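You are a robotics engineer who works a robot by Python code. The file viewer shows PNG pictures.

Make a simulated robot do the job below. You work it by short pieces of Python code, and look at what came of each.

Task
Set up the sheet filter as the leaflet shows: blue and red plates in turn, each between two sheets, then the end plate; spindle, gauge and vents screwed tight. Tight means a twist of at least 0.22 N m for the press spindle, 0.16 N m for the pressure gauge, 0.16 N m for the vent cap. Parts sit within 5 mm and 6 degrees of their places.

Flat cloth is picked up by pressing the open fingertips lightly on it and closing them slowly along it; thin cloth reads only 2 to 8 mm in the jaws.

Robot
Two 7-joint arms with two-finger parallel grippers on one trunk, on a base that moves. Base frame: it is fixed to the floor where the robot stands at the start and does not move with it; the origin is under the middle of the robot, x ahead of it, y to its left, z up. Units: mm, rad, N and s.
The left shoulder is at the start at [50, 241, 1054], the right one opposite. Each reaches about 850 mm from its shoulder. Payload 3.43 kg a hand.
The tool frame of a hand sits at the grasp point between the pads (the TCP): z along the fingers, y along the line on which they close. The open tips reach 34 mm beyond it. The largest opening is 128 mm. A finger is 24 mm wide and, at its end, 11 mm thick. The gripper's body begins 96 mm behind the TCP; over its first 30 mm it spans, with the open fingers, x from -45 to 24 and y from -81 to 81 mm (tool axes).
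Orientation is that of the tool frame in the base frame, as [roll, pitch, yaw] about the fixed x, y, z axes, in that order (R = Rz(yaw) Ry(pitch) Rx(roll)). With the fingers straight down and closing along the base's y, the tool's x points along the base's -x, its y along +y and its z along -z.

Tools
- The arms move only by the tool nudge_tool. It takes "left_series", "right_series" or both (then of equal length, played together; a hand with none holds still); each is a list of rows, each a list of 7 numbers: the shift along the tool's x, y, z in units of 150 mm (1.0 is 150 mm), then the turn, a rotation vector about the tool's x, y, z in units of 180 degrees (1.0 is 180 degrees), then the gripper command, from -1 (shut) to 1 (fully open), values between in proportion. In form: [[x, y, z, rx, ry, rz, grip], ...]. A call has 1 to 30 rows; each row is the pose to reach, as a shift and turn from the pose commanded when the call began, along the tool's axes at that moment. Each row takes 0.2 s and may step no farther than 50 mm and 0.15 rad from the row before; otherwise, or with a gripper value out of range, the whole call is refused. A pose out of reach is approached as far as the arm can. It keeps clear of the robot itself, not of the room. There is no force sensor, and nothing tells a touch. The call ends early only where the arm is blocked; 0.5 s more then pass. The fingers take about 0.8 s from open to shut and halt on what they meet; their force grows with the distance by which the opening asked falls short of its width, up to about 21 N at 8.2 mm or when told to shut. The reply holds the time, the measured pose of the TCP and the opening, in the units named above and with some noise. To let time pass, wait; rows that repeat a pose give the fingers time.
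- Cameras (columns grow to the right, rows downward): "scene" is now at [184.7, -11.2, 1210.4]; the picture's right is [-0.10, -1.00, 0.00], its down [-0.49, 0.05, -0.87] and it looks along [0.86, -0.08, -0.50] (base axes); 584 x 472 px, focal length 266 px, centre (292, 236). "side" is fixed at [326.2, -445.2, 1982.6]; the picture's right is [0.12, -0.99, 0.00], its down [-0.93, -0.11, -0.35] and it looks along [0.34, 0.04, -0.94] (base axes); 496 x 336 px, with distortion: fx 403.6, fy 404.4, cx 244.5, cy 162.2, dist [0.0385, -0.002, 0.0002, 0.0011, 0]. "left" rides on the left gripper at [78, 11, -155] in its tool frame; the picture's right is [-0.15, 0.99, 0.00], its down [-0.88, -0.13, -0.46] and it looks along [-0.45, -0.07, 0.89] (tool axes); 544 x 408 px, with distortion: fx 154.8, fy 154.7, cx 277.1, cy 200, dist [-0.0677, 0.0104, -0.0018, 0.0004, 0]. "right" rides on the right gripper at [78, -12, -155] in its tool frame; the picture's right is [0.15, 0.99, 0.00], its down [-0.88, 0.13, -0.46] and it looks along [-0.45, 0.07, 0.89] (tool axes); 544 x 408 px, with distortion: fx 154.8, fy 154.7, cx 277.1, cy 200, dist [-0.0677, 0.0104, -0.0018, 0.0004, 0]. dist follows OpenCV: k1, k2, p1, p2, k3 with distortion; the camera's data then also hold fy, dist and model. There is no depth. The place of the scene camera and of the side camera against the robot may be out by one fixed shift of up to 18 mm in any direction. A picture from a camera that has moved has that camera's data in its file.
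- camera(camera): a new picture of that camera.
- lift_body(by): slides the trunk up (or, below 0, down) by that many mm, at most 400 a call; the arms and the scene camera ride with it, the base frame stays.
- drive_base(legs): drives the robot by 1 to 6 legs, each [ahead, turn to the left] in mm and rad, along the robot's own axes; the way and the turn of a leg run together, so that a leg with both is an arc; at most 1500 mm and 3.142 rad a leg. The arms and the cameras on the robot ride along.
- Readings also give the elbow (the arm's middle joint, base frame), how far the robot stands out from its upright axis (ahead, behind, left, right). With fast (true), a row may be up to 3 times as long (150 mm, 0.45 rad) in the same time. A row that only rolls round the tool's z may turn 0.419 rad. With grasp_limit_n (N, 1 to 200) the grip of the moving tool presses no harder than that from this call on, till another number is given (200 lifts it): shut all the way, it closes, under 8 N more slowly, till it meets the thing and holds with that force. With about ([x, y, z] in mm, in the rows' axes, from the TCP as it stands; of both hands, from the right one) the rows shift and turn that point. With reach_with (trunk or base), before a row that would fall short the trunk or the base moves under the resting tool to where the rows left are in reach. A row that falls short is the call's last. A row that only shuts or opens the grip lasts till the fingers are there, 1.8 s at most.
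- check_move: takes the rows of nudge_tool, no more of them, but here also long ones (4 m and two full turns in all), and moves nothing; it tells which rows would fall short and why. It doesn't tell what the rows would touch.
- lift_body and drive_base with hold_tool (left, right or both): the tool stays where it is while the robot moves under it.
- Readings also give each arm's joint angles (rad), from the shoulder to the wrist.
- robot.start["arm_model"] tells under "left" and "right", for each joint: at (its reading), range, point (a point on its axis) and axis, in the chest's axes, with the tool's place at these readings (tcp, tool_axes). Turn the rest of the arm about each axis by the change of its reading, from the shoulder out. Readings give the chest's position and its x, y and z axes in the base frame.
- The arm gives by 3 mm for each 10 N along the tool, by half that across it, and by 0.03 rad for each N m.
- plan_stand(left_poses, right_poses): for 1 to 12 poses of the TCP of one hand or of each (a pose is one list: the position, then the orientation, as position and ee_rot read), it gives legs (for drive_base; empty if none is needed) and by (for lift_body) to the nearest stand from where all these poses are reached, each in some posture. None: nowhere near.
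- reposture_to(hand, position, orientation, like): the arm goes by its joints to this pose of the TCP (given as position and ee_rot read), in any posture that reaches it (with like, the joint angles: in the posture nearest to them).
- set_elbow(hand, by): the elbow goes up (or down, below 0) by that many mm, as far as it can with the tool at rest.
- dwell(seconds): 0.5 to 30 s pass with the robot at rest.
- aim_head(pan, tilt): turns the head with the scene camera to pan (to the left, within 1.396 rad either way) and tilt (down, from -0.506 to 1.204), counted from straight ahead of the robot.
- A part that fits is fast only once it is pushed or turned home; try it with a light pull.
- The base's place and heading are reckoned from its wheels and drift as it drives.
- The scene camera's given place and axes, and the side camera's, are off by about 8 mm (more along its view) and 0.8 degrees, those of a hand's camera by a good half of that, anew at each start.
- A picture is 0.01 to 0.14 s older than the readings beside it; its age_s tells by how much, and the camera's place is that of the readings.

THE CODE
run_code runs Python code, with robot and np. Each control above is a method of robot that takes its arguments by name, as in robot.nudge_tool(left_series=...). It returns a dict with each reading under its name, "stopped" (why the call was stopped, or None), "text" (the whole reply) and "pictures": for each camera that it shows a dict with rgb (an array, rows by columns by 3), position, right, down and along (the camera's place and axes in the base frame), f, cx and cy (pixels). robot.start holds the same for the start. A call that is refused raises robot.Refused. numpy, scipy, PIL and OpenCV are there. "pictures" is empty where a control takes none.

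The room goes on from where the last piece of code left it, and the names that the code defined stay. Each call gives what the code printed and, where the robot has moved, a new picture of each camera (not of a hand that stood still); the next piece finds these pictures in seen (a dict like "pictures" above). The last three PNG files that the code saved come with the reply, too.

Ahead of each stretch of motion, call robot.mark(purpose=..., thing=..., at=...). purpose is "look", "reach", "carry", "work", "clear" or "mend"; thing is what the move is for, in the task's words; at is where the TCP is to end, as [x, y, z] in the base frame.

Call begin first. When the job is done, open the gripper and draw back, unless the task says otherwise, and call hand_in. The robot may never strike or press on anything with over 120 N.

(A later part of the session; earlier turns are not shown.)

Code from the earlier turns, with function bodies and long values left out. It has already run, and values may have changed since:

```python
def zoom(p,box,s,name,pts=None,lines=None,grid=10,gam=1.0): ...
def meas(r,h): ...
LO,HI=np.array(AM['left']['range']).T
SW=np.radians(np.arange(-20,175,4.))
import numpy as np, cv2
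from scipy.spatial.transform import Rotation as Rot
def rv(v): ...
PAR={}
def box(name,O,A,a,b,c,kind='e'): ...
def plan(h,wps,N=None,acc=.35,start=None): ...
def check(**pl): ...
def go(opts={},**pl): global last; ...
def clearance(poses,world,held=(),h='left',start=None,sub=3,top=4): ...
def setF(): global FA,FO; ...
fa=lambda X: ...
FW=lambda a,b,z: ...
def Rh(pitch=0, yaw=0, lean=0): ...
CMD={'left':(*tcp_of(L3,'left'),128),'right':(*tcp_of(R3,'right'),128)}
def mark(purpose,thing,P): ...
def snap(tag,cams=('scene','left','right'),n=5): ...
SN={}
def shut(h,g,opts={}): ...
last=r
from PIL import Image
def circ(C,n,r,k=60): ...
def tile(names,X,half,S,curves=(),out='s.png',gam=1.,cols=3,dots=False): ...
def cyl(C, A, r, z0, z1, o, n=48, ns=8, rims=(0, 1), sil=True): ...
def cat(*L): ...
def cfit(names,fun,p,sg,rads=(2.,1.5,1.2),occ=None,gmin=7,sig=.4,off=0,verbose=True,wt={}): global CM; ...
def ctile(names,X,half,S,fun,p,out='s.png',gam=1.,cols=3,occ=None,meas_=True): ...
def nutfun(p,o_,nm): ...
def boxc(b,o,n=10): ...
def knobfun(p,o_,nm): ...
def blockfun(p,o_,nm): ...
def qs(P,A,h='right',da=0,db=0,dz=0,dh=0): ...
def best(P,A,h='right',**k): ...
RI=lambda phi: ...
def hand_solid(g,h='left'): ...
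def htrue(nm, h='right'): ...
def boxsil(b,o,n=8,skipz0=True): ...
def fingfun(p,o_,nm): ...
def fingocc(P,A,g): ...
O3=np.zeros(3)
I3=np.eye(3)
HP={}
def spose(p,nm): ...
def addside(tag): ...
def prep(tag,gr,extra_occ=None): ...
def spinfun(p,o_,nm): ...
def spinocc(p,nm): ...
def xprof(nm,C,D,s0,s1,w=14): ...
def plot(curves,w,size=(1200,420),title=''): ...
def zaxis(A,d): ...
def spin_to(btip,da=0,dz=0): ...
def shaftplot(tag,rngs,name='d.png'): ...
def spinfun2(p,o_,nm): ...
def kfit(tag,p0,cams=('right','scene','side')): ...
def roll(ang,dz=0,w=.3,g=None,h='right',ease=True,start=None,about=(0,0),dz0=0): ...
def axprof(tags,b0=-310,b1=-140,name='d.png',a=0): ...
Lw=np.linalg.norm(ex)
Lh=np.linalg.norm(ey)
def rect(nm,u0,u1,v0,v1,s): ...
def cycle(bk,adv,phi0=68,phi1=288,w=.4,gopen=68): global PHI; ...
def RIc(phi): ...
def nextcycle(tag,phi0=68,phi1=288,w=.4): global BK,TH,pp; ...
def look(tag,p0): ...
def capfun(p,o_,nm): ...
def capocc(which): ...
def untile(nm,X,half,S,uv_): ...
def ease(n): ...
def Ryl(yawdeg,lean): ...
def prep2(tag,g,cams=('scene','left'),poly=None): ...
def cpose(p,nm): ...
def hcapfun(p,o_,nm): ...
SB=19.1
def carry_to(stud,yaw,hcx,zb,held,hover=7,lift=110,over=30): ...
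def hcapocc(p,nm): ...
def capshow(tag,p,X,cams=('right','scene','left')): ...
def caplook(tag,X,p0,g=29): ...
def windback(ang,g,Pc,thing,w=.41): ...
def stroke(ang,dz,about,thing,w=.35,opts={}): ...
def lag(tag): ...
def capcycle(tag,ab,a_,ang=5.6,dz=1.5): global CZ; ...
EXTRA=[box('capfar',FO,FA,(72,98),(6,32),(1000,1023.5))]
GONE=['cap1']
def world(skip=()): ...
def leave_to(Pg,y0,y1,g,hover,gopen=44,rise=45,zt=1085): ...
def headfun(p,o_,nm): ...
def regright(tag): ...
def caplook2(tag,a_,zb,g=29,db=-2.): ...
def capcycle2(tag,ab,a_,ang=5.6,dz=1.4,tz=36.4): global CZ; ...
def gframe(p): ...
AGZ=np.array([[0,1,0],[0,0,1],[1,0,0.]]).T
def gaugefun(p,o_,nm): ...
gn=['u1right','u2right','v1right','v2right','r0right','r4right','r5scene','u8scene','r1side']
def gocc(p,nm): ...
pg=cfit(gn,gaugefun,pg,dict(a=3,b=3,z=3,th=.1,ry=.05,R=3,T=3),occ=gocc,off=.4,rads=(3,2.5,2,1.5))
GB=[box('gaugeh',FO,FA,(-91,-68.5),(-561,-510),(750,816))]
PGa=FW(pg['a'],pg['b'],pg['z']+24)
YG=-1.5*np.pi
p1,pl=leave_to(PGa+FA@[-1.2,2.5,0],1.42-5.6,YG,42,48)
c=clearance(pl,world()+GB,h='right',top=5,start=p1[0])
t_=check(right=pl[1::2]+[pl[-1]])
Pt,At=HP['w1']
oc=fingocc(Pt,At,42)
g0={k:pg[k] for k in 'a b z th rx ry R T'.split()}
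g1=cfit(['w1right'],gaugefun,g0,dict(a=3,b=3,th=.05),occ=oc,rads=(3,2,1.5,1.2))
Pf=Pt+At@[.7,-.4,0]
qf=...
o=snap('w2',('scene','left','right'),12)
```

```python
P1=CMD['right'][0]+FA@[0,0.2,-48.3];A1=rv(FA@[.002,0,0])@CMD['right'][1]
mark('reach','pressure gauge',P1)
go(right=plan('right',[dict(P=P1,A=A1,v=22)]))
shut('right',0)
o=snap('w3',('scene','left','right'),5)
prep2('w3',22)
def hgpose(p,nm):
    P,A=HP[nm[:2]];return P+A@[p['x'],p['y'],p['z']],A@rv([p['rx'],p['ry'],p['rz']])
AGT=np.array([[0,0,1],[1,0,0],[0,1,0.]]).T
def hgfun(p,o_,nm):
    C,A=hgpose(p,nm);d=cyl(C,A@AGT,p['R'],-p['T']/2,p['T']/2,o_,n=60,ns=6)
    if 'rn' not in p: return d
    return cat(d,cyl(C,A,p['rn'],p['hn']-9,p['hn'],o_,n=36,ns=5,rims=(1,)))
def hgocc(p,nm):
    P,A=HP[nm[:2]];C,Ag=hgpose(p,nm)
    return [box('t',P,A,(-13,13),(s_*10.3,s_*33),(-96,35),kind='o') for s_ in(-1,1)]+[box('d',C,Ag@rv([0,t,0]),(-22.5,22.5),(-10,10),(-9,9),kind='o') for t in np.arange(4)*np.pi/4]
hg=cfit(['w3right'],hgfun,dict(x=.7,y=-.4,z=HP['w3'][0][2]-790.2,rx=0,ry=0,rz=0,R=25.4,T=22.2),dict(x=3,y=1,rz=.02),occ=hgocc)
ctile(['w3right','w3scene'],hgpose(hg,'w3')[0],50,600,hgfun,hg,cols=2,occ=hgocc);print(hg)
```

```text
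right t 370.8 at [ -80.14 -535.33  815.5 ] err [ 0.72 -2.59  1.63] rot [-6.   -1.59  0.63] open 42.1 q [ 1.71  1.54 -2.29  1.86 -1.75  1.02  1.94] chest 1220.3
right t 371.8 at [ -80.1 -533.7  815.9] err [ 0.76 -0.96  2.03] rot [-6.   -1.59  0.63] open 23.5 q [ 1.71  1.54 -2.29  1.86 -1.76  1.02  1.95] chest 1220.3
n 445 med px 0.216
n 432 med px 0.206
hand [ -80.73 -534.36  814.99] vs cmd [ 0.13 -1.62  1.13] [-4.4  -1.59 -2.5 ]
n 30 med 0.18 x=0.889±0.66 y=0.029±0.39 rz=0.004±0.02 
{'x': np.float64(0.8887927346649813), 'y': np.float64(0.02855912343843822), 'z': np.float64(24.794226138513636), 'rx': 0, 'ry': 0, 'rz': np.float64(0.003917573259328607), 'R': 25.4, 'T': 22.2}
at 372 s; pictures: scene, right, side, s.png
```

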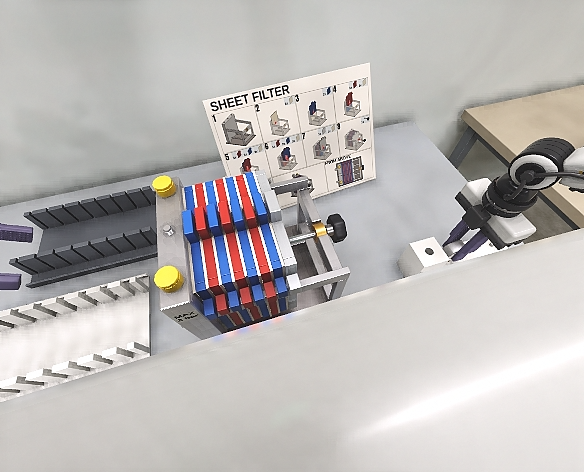

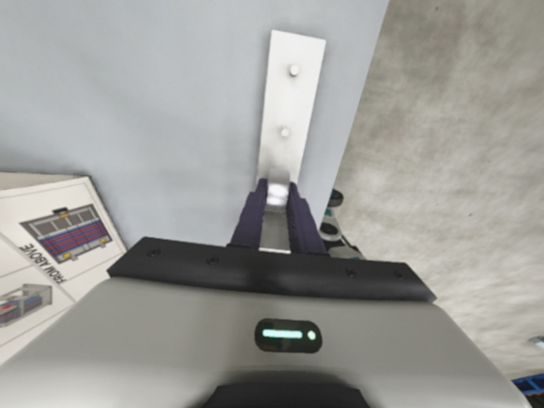

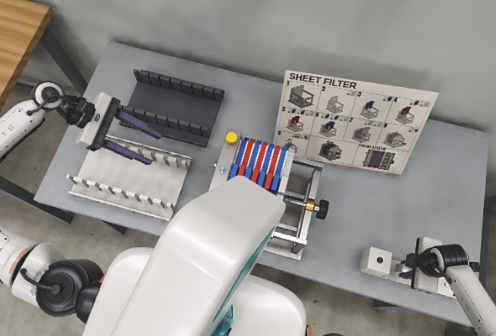

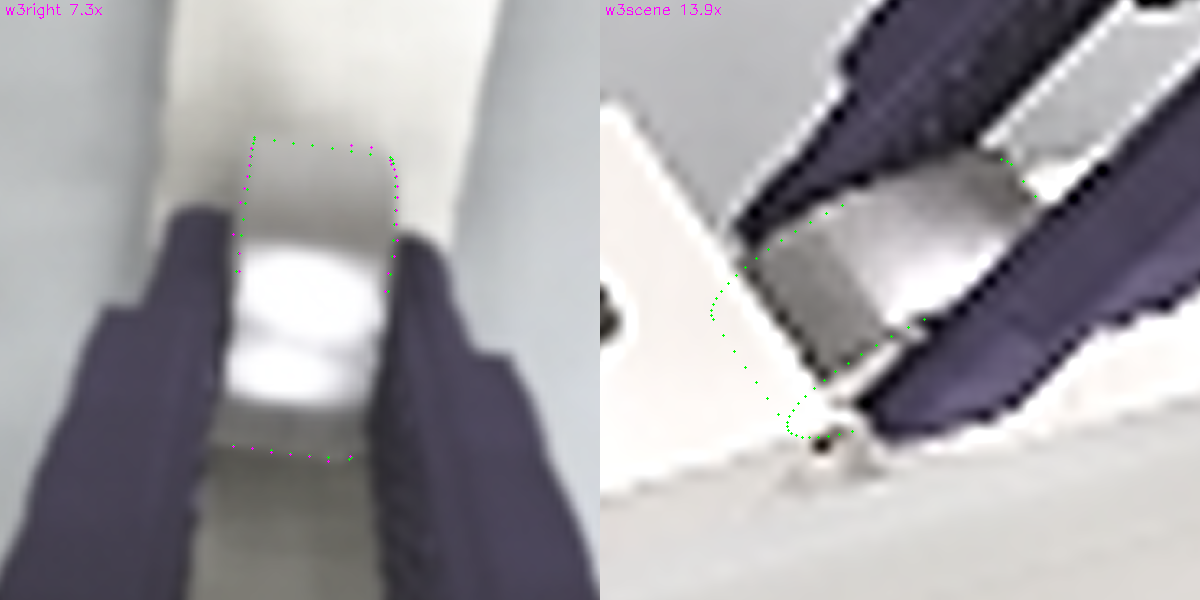

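```python
CH=np.array(last['chest position']);CA=np.array(last['chest axes']).T
r_=qs(FW(0,19,1073),Rh(0,0,0));q=r_[0];m=np.minimum(q-LO,HI-q)[:,:6].min(1)
for i in range(0,len(q),2):
    if m[i]>0: print(round(np.degrees(SW[i])),q[i],round(m[i],2),fa(CH+CA@(r_[1][i]*[1,-1,1])).round())
T_=[rect(nm,Lw*.68,Lw*.98,Lh*.70,Lh,7) for nm in['w3right']]
Image.fromarray(T_[0]).save('s.png')
T_=[rect(nm,Lw*.0,Lw*.62,Lh*.68,Lh,4.5) for nm in['t1right','s2right','r4right']]
Image.fromarray(np.vstack(T_)).save('r.png')
```

```text
68 [ 1.47 -0.08 -1.17  1.45 -1.73  1.97 -1.66] 0.04 [ -45. -256. 1197.]
76 [ 1.55 -0.05 -1.27  1.45 -1.62  1.87 -1.65] 0.14 [ -43. -265. 1221.]
84 [ 1.64 -0.02 -1.37  1.45 -1.52  1.78 -1.65] 0.23 [ -43. -272. 1247.]
92 [ 1.73 -0.01 -1.47  1.45 -1.42  1.68 -1.66] 0.32 [ -46. -276. 1272.]
100 [ 1.82 -0.01 -1.58  1.45 -1.32  1.59 -1.68] 0.4 [ -51. -277. 1298.]
108 [ 1.92 -0.01 -1.68  1.45 -1.21  1.5  -1.71] 0.39 [ -59. -275. 1323.]
116 [ 2.01 -0.03 -1.79  1.45 -1.11  1.41 -1.74] 0.38 [ -69. -271. 1347.]
124 [ 2.09 -0.05 -1.89  1.45 -0.99  1.33 -1.79] 0.35 [ -81. -264. 1369.]
132 [ 2.18 -0.08 -1.99  1.45 -0.88  1.26 -1.85] 0.32 [ -95. -255. 1389.]
140 [ 2.26 -0.12 -2.09  1.45 -0.75  1.19 -1.92] 0.28 [-110. -243. 1407.]
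148 [ 2.34 -0.17 -2.18  1.45 -0.61  1.13 -2.  ] 0.23 [-126. -229. 1422.]
156 [ 2.41 -0.23 -2.27  1.45 -0.47  1.08 -2.09] 0.17 [-143. -214. 1434.]
164 [ 2.48 -0.29 -2.36  1.45 -0.32  1.04 -2.19] 0.11 [-161. -197. 1443.]
172 [ 2.55 -0.36 -2.44  1.45 -0.16  1.02 -2.3 ] 0.04 [-179. -178. 1449.]
at 372 s; pictures: s.png, r.png
```

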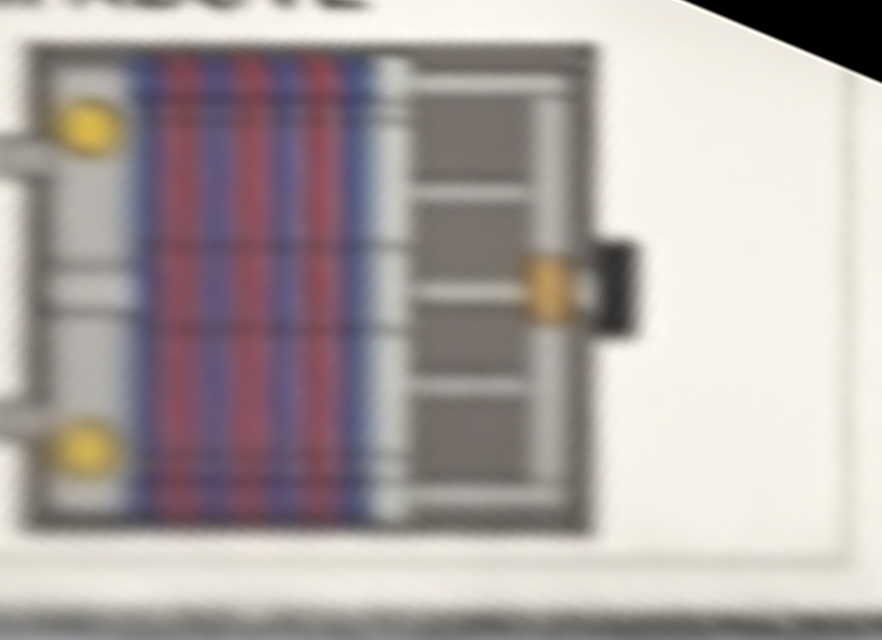

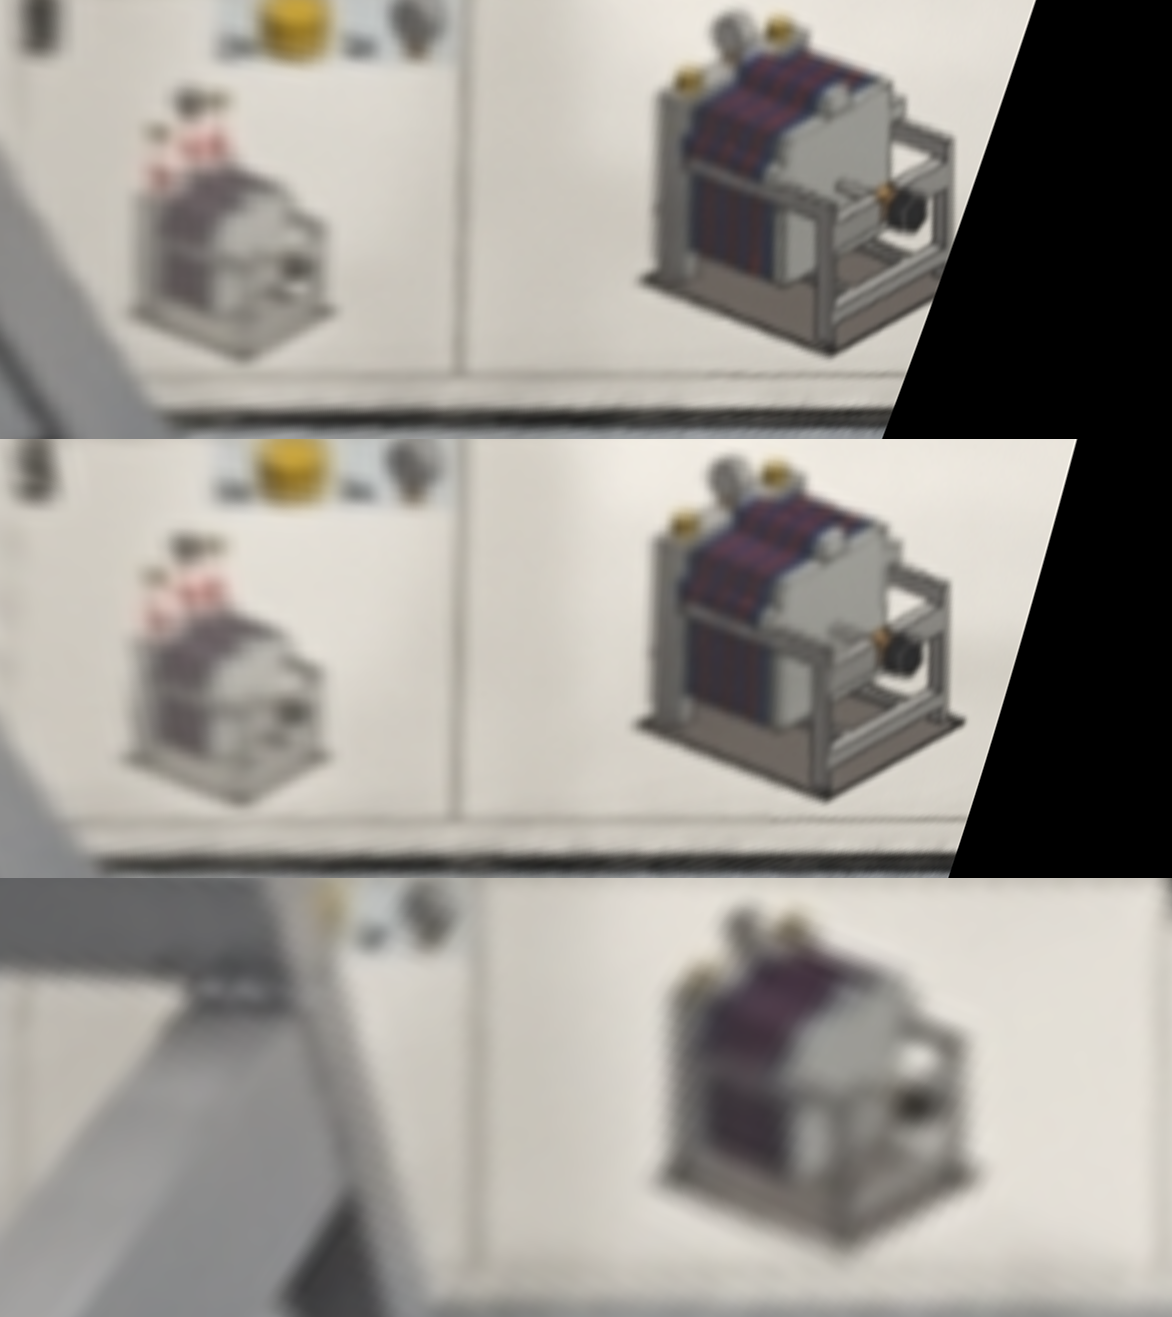

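```python
heldG=[box('drum',O3,I3,(-25,27),(-12,12),(-1,50)),box('gnut',O3,I3,(-14,15),(-15,15),(50,65.5))]
P0,A0,_=CMD['right'];A1=Rh(0,YG,0);P1=FW(0,SB+1.8,1014+7)-A1@[.9,-.2,65]
wps=[dict(P=P0+[0,0,25],A=A0,v=22),dict(P=P0+[0,0,190],A=A1,r=85),dict(P=FW(-30,-300,1120),r=130),dict(P=np.r_[P1[:2],1122],A=A1,r=30),dict(P=P1+[0,0,4],A=A1,v=25),dict(P=P1,A=A1,v=10)]
plG=plan('right',wps)
print(len(plG),clearance(plG,world(),heldG,h='right',top=7))
for P,A,g in plG[::3]+[plG[-1]]: print(fa(P).round(),best(P,A)[:62])
print(check(right=plG+[(P1-[0,0,14],A1@rv([0,0,x]),0) for x in(0,.05,.1,.15,.2)]))
```

```text
20 [(('gnut', 'strip'), -1.0, 0), (('gnut', 'stud'), 7.4, 19), (('gnut', 'packtab'), 9.4, 19), (('gnut', 'table'), 10.0, 0), (('drum', 'strip'), 14.5, 0), (('gnut', 'head'), 20.4, 19), (('drum', 'packtab'), 22.0, 19)]
[ -81. -533.  822.] m 0.64 sw 88 q [-0.38  1.27  0.07  1.88 -1.94  1.36  1.85] ...
[ -81. -533.  922.] m 0.44 sw 84 q [-0.64  1.34  0.56  2.   -1.77  1.57  1.87] ...
[ -66. -466. 1037.] m 0.27 sw 84 q [ 1.18  1.55 -0.99  2.11 -1.48  1.74  2.14] ...
[ -40. -339. 1094.] m 0.39 sw 100 q [ 2.34  1.11 -2.07  2.12 -1.19  1.58  2.5 ] ..
[ -21. -201. 1120.] m 0.54 sw 116 q [ 2.31  0.64 -1.99  1.97 -1.01  1.42  2.74] ..
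[  -8.  -61. 1121.] m 0.60 sw 124 q [ 2.23  0.2  -1.9   1.66 -0.93  1.38  2.86] ..
[  -0.   22. 1094.] m 0.38 sw 104 q [ 1.9  -0.02 -1.6   1.42 -1.24  1.58  3.01] ..
[  -0.   22. 1086.] m 0.38 sw 100 q [ 1.84 -0.02 -1.56  1.43 -1.3   1.61  3.03] ..
every row is in reach
at 372 s; pictures: scene, side
```

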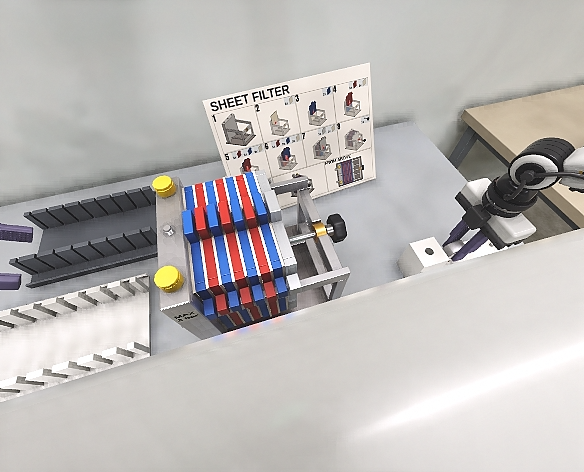

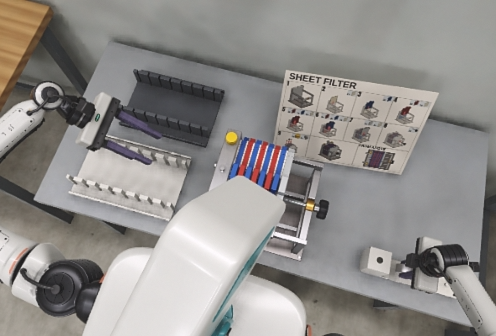

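```python
mark('carry','pressure gauge',P1-[0,0,13])
go(right=plG)
print(last['text'][-520:])
def glook(tag,g=22,db=-2.,p0=None,free=None,show=True):
    o=snap(tag,('scene','left','right'),6);prep2(tag,g)
    Pc=SN[tag]['cmd']['right'][0];e=(Pc+FA@[-.6,db,0]-HP[tag][0]);PAR[tag+'right_t0'],PAR[tag+'right_t1']=e[:2]
    regright(tag)
    tile([tag+'right',tag+'scene',tag+'left'],FW(0,19,1035),50,450,[circ(FW(0,19.15,z),[0,0,1],5,16) for z in(1000.1,1014)],out='r.png',dots=True)
glook('w4')
```

```text
right t 376.2 at [   0.72   19.92 1087.9 ] err [ 0.92 -1.88  1.9 ] rot [-4.   -3.59  0.64] open 23.5 q [ 1.96 -0.02 -1.7   1.44 -1.17  1.49  2.99] chest 1223.4
87.9]
right_ee_rot: [-3.138, -0.004, -1.733]
right_opening: 23.5
right_joint angles: [1.963, -0.021, -1.703, 1.438, -1.166, 1.494, 2.988]
right_elbow: [531.9, -643.4, 1338.5]
right joints allow a turn about the tool's z of: [0.0, -5.934]
trunk travel left (down, up): [-393.0, 9.0]
robot x, y, heading: [234.0, -379.6, -0.162]
stands out: [467.0, 280.0, 603.0, 293.0]
chest position: [235.5, -377.9, 1223.4]
chest axes: [[0.987, -0.161, 0.0], [0.161, 0.987, -0.0001], [0.0001, 0.0001, 1.0]]
head pan, tilt: [-0.3, 0.998]
n 418 med px 0.217
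n 412 med px 0.199
hand [  -0.03   19.11 1085.92] vs cmd [ 0.17 -2.69 -0.08] [-4.78 -0.55  0.27]
n 112 med px 0.462
n 108 med px 0.308
n 96 med px 0.246
n 82 med px 0.205
hand [   0.27   19.73 1086.71] vs cmd [ 0.47 -2.07  0.71] [-4.86 -0.89  0.85]
at 376 s; pictures: scene, right, side, r.png
```

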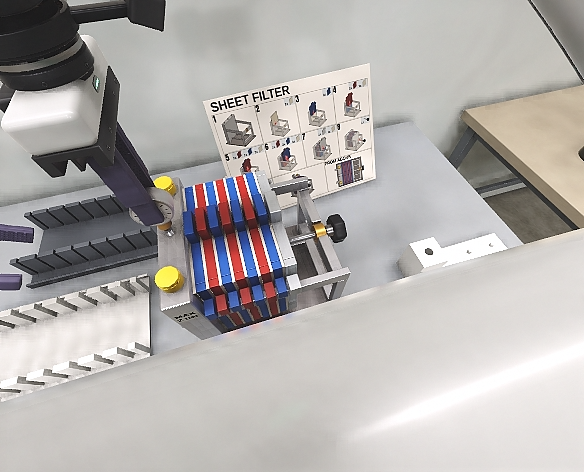

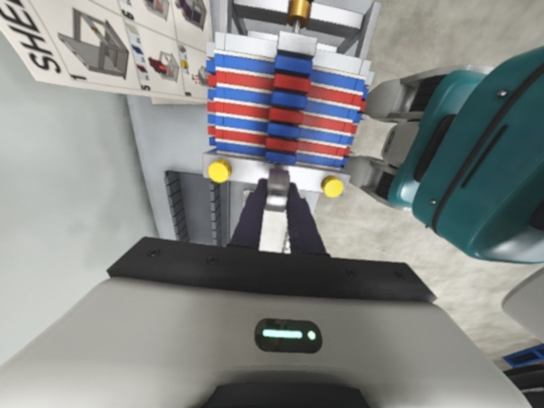

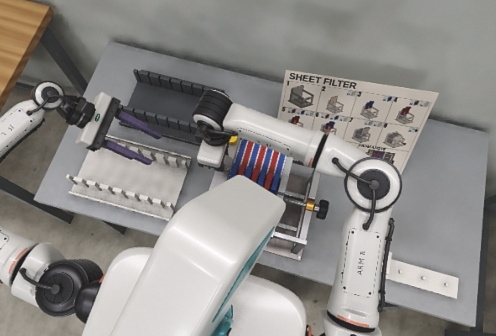

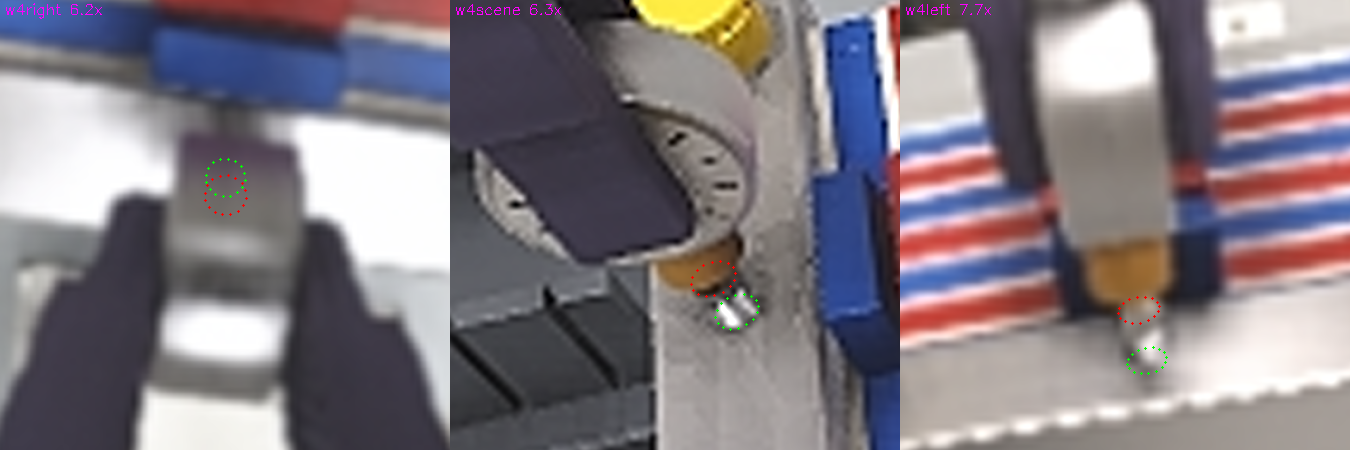

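```python
def gworld(p):
    A=FA@rv([p['rx'],p['ry'],0])@rv([0,0,p['th']]);return FW(p['a'],p['b'],p['z']),A   # middle of the socket's underside
def gwfun(p,o_,nm):
    C,A=gworld(p);d=cyl(C+A@[p['da'],0,p['hc']],A@AGZ,p['R'],-p['T']/2,p['T']/2,o_,n=60,ns=8)
    return cat(d,cyl(C,A,p['rn'],0,10,o_,n=40,ns=8,rims=(0,)))
def gwocc(p,nm):
    P,A=HP[nm[:2]];C,Ag=gworld(p);g=SN[nm[:2]]['r']['right_opening']
    return [box('t',P,A,(-13,13),(s_*(g/2-1),s_*(g/2+22)),(-96,35),kind='o') for s_ in(-1,1)]+[box('d',C+Ag[:,2]*p['hc'],Ag@rv([t,0,0]),(-10,10),(-22.5,22.5),(-9,9),kind='o') for t in np.arange(4)*np.pi/4]
gw=dict(a=0.3,b=19,z=1021.5,rx=0,ry=0,th=0,hc=40,da=0,R=25.3,T=22.2,rn=9.5)
gw=cfit(['w4scene','w4left','w4right'],gwfun,gw,dict(a=2,b=2,z=3,rx=.02,ry=.01,th=.02,hc=2,da=.5,R=.5,T=.7,rn=1.5),occ=gwocc,rads=(2.5,2,1.5,1.2))
ctile(['w4right','w4scene','w4left'],FW(0,19,1045),48,520,gwfun,gw,cols=3,occ=gwocc)
def gnut(p,o_,nm):
    C,A=gworld(p);return cyl(C,A,p['rn'],0,10,o_,n=40,ns=8,rims=(0,))
g2=cfit(['w4scene','w4left'],gnut,{k:gw[k] for k in 'a b z rx ry th hc da R T rn'.split()},dict(a=2,b=2,z=2,rn=1),occ=gwocc)
ctile(['w4scene','w4left'],FW(0,19,1020),22,520,gnut,g2,cols=2,occ=gwocc,out='r.png')
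```

```text
n 185 med 0.2 a=0.860±0.28 b=18.938±0.38 z=1022.507±0.53 rx=0.008±0.01 ry=-0.004±0.01 th=0.007±0.01 hc=39.268±0.59 da=-0.078±0.35 R=25.482±0.18 T=23.060±0.28 rn=10.066±0.31 
n 50 med 0.08 a=0.883±0.30 b=19.059±0.37 z=1022.708±0.54 rn=10.179±0.31
at 376 s; pictures: s.png, r.png
```

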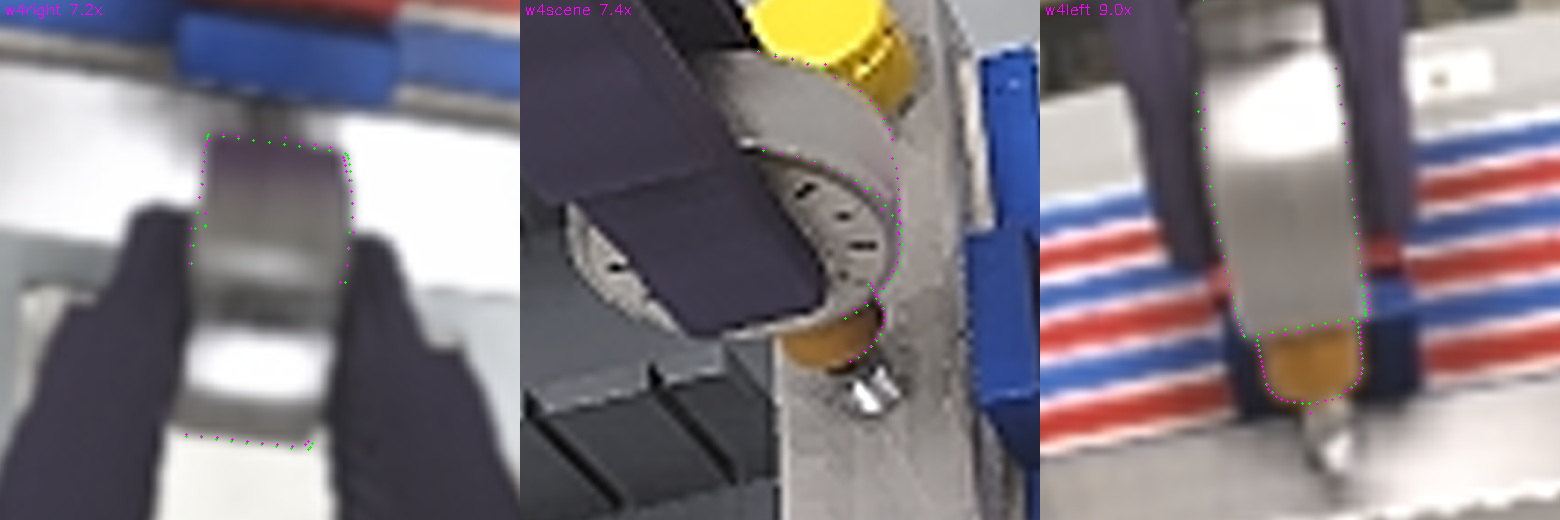

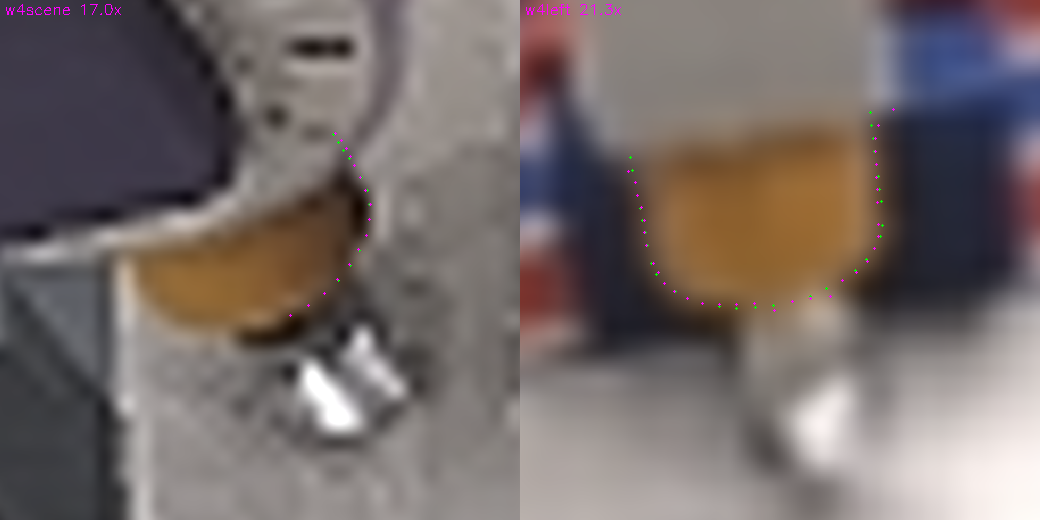

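```python
P0,A0,_=CMD['right'];d=FA@[-.8,.1,0];A1=rv(FA@[.002,0,0])@A0
pl=[(P0+d-[0,0,z],A1,0) for z in(3,8,13,17,19.5)]
mark('carry','pressure gauge',pl[-1][0]);go(right=pl)
glook('w5')
GK='a b z rx ry th hc da R T rn'.split()
def gfit(tag,z0,th0=0,a0=0,b0=19.15):
    p=cfit([tag+c for c in('scene','left','right')],gwfun,{**{k:gw[k] for k in GK},'a':a0,'b':b0,'z':z0,'rx':0,'ry':0,'th':th0},dict(a=2,b=2,z=3,rx=.02,ry=.02,th=.05),occ=gwocc,rads=(2.5,2,1.5,1.2))
    ctile([tag+c for c in('right','scene','left')],FW(0,19,1035),48,520,gwfun,p,cols=3,occ=gwocc);return p
g5=gfit('w5',HP['w5'][0][2]-64.2)
```

```text
right t 377.3 at [  -0.53   20.12 1072.8 ] err [ 0.47 -1.78  6.3 ] rot [-3.   -5.59 -1.37] open 23.5 q [ 1.94 -0.02 -1.72  1.46 -1.19  1.46  3.  ] chest 1223.7
n 410 med px 0.185
n 409 med px 0.191
hand [  -2.03   21.   1071.87] vs cmd [-1.03 -0.9   5.37] [-3.15 -3.23 -0.03]
n 119 med px 0.442
n 108 med px 0.267
n 96 med px 0.217
n 87 med px 0.211
hand [  -2.7    18.94 1075.44] vs cmd [-1.7  -2.96  8.94] [-3.47 -3.09  0.48]
n 204 med 0.25 a=-0.411±0.29 b=19.295±0.44 z=1008.520±0.26 rx=0.005±0.01 ry=-0.021±0.01 th=-0.049±0.01
at 377 s; pictures: scene, right, side, r.png, s.png
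```

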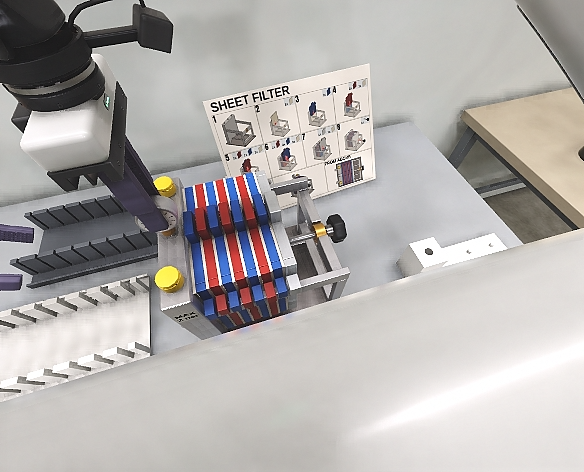

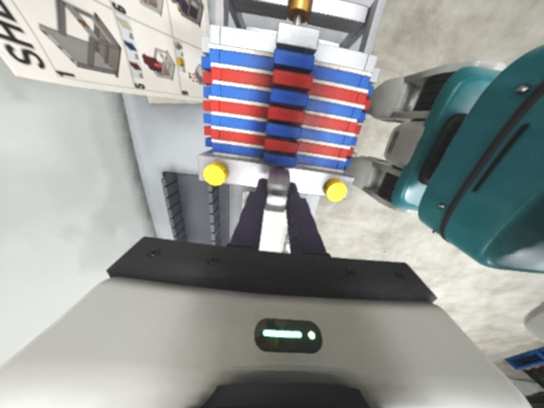

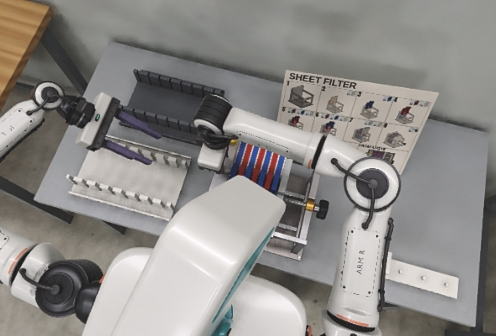

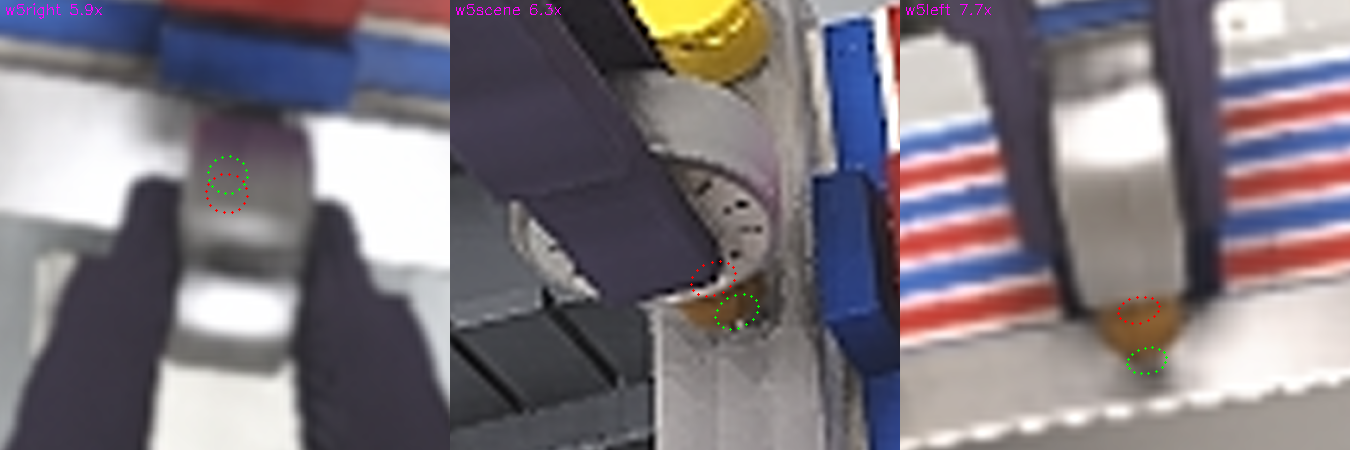

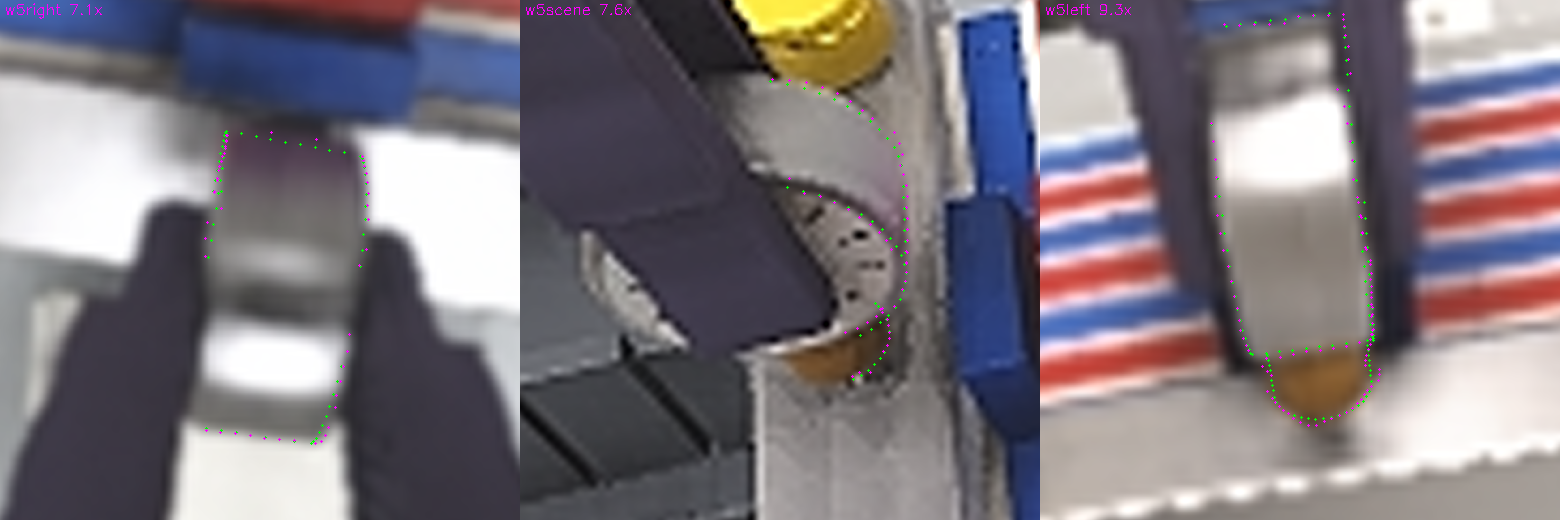

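```python
P0,A0,_=CMD['right'];Pc=FW(0,21.6,1071.5);Aw=rv(FA@[.003,.002,0])@Rh(0,YG,0)
pl=[(P0+[0,0,2.5],A0,66),(Pc,Aw,66),(Pc,Aw,66),(Pc,Aw,66)]
pl=[(P0,A0,66),(Pc,Aw,66)]+roll(-np.pi,0,w=.41,start=(Pc,Aw,66),ease=False)
print(clearance(pl,world(),h='right'))
mark('work','pressure gauge',Pc);go(right=pl)
def glook(tag,g=22,db=-2.):
    o=snap(tag,('scene','left','right'),6);prep2(tag,g)
def gfit(tag,z0,th0=0,a0=0,b0=19.15,cams=('scene','left')):
    p=cfit([tag+c for c in cams],gwfun,{**{k:gw[k] for k in GK},'a':a0,'b':b0,'z':z0,'rx':0,'ry':0,'th':th0},dict(a=1,b=1,z=3,rx=.02,ry=.02,th=.05),occ=gwocc,rads=(2.5,2,1.5,1.2))
    ctile([tag+c for c in('right','scene','left')],FW(0,19,1035),52,520,gwfun,p,cols=3,occ=gwocc);return p
glook('w6',66);g5=gfit('w5',1008.3);g6=gfit('w6',1008.3)
print((gworld(g6)[0]-HP['w6'][0])@HP['w6'][1])
```

```text
[(('tip', 'packtab'), 23.3, 0), (('tip', 'capnear'), 27.8, 0), (('tip', 'capfar'), 29.5, 2), (('tip', 'stud'), 31.6, 0)]
right t 380.6 at [  -0.45   20.85 1071.3 ] err [-0.45 -0.75 -0.2 ] rot [-3.   -1.41  3.04] open 66.1 q [ 1.75 -0.01 -1.51  1.46 -1.4   1.65 -0.09] chest 1223.4
n 408 med px 0.187
n 402 med px 0.194
hand [   1.47   19.27 1071.45] vs cmd [ 1.47 -2.33 -0.05] [-2.21 -3.07  1.83]
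n 145 med 0.19 a=0.042±0.36 b=19.279±0.41 z=1008.176±0.28 rx=0.002±0.01 ry=-0.000±0.01 th=0.004±0.01 
n 165 med 0.2 a=-0.043±0.37 b=19.035±0.50 z=1007.935±0.26 rx=0.000±0.01 ry=0.007±0.01 th=0.004±0.01 
[-0.28 -1.58 63.52]
at 381 s; pictures: scene, right, side, s.png
```

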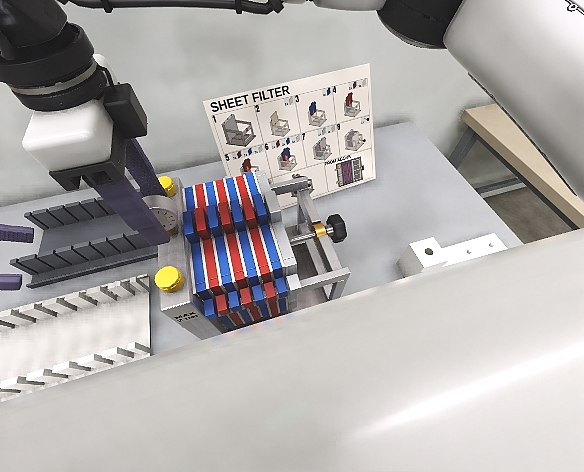

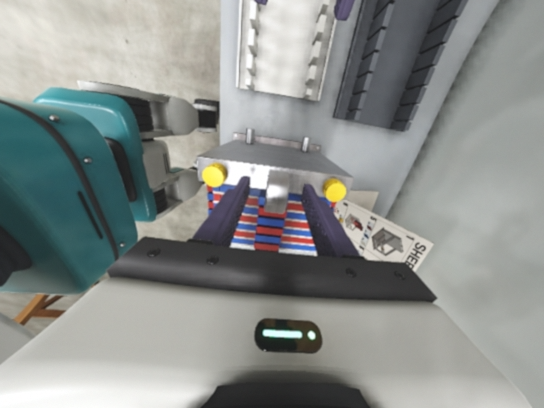

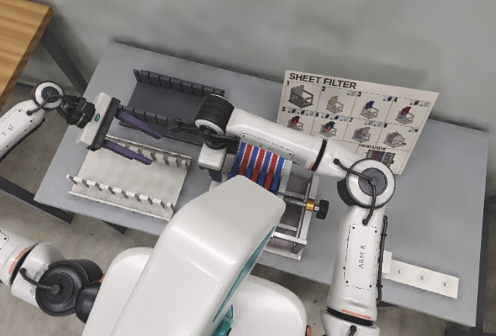

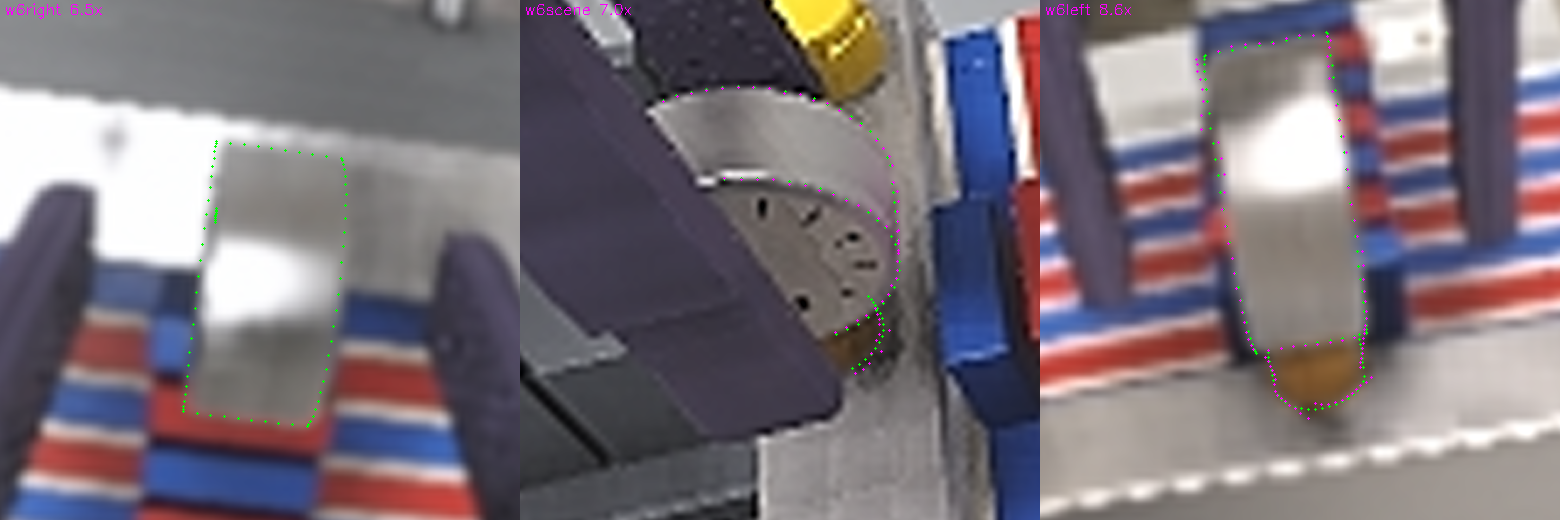

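```python
P0,A0,_=CMD['right'];Pc=P0+FA@[-.8,-.6,0]
pl=[(Pc,A0,30),(Pc,A0,0)];pl+=roll(3.0,1.8,w=.3,start=pl[-1])
mark('work','pressure gauge',pl[-1][0]);go(right=pl)
glook('w7');g7=gfit('w7',1007.3,-3.0);print(lag('w7'))
```

```text
right t 384.3 at [  -0.84   19.57 1070.3 ] err [-0.04 -1.44  0.6 ] rot [-1.67 -4.42 -9.97] open 23.8 q [ 1.93 -0.02 -1.71  1.46 -1.2   1.47  2.87] chest 1223.0
n 411 med px 0.208
n 401 med px 0.19
hand [  -1.18   19.56 1070.88] vs cmd [-0.37 -1.45  1.18] [-3.83 -0.15 -7.85]
n 149 med 0.21 a=0.342±0.35 b=19.090±0.50 z=1007.303±0.27 rx=-0.001±0.01 ry=-0.006±0.01 th=-2.999±0.01 
[-7.8, -10.0, -7.8]
at 384 s; pictures: scene, right, side, s.png
```

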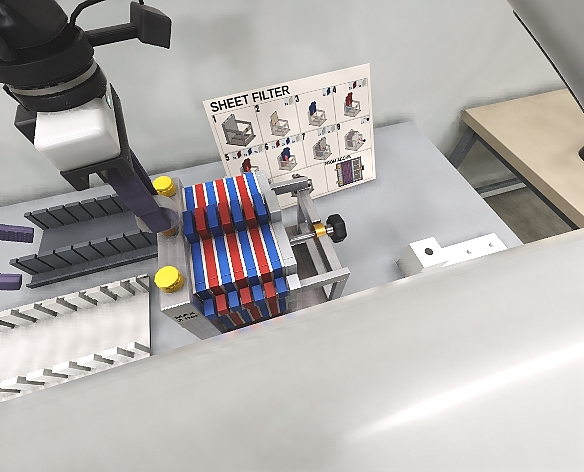

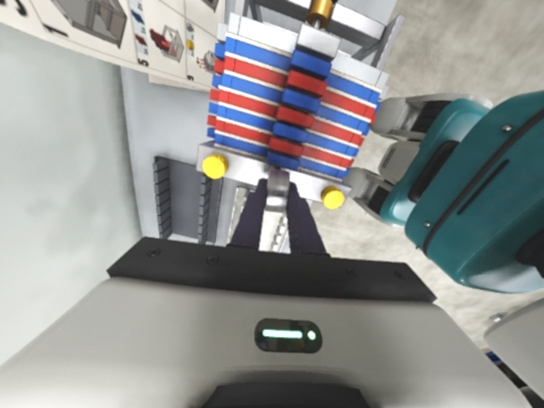

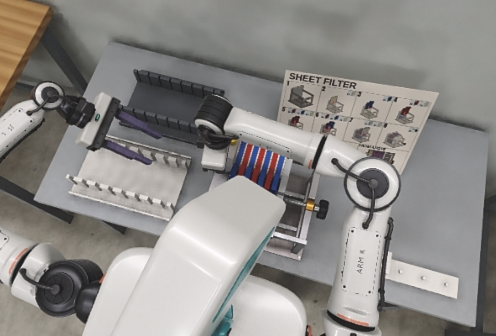

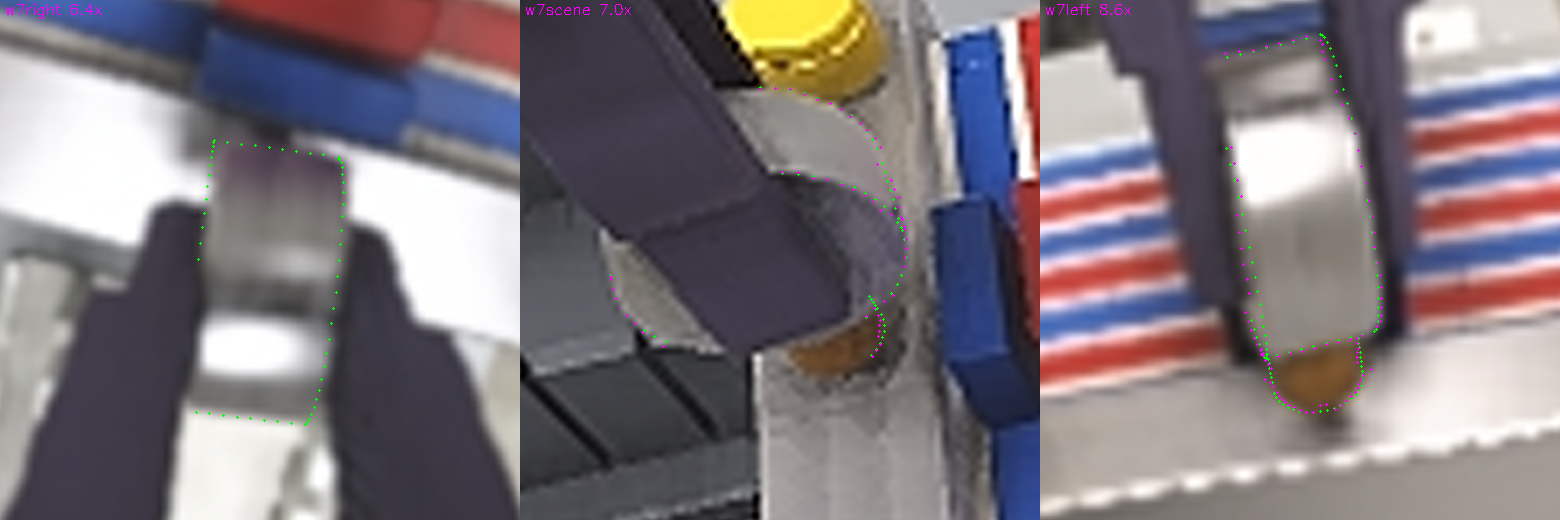

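```python
DG=-3.0
def gwind(zb):
    P0,A0,_=CMD['right'];Pc=FW(-.6,21.0,zb+63.2)
    pl=[(P0,A0,66)];rr=roll(-np.pi,0,w=.41,start=pl[-1],ease=False);pl+=[(P0+(Pc-P0)*(i+1)/len(rr),A,g) for i,(P,A,_) in enumerate(rr)]
    return pl+[(Pc,pl[-1][1],0)]
def gturn(to,pre=None,w=.3):
    global DG
    pre=pre or [];st=pre[-1] if pre else CMD['right'];ang=DG-to
    pl=pre+roll(ang,ang*1.5/2/np.pi,w=w,start=st);mark('work','pressure gauge',pl[-1][0]);r=go(right=pl);DG=to
    lg=(Rot.from_matrix(meas(r,'right')[1]@CMD['right'][1].T).as_rotvec()@FA)[2]*1e3;print('D',to,'lag',round(lg,1),'open',r['right_opening']);return lg>8 or r['right_opening']>24.8
hit=gturn(-4.87,gwind(1007.3))
if not hit: hit=gturn(-5.9)
if not hit: hit=gturn(-6.42,w=.18)
glook('w8');g8=gfit('w8',1006.5,DG);print(lag('w8'),g8['th']+2*np.pi)
```

```text
right t 388.9 at [  -1.22   20.01 1070.8 ] err [-0.62 -0.99  0.75] rot [-4.42 -0.76  0.45] open 23.9 q [ 1.83 -0.01 -1.59  1.46 -1.31  1.57  1.62] chest 1223.1
D -4.87 lag 0.4 open 23.9
right t 390.3 at [  -0.88   20.37 1070.6 ] err [-0.27 -0.63  0.79] rot [-3.71 -2.92 -2.56] open 23.9 q [ 1.91 -0.01 -1.69  1.46 -1.22  1.5   2.63] chest 1220.8
D -5.9 lag -2.6 open 23.9
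right t 391.5 at [   0.09   20.02 1070.1 ] err [ 0.7  -0.98  0.42] rot [ 1.32  0.02 -2.55] open 23.9 q [ 2.17 -0.08 -1.99  1.46 -0.89  1.25  3.01] chest 1220.4
D -6.42 lag -2.6 open 23.9
n 416 med px 0.213
n 405 med px 0.188
hand [   0.17   20.44 1070.78] vs cmd [ 0.77 -0.56  1.1 ] [ 1.79  0.02 -3.61]
n 146 med 0.19 a=0.102±0.31 b=18.943±0.42 z=1006.931±0.27 rx=0.003±0.01 ry=-0.001±0.01 th=-6.422±0.01 
[-3.6, -2.6, -3.6] -0.13864836725893426
at 391 s; pictures: scene, right, side, s.png
```

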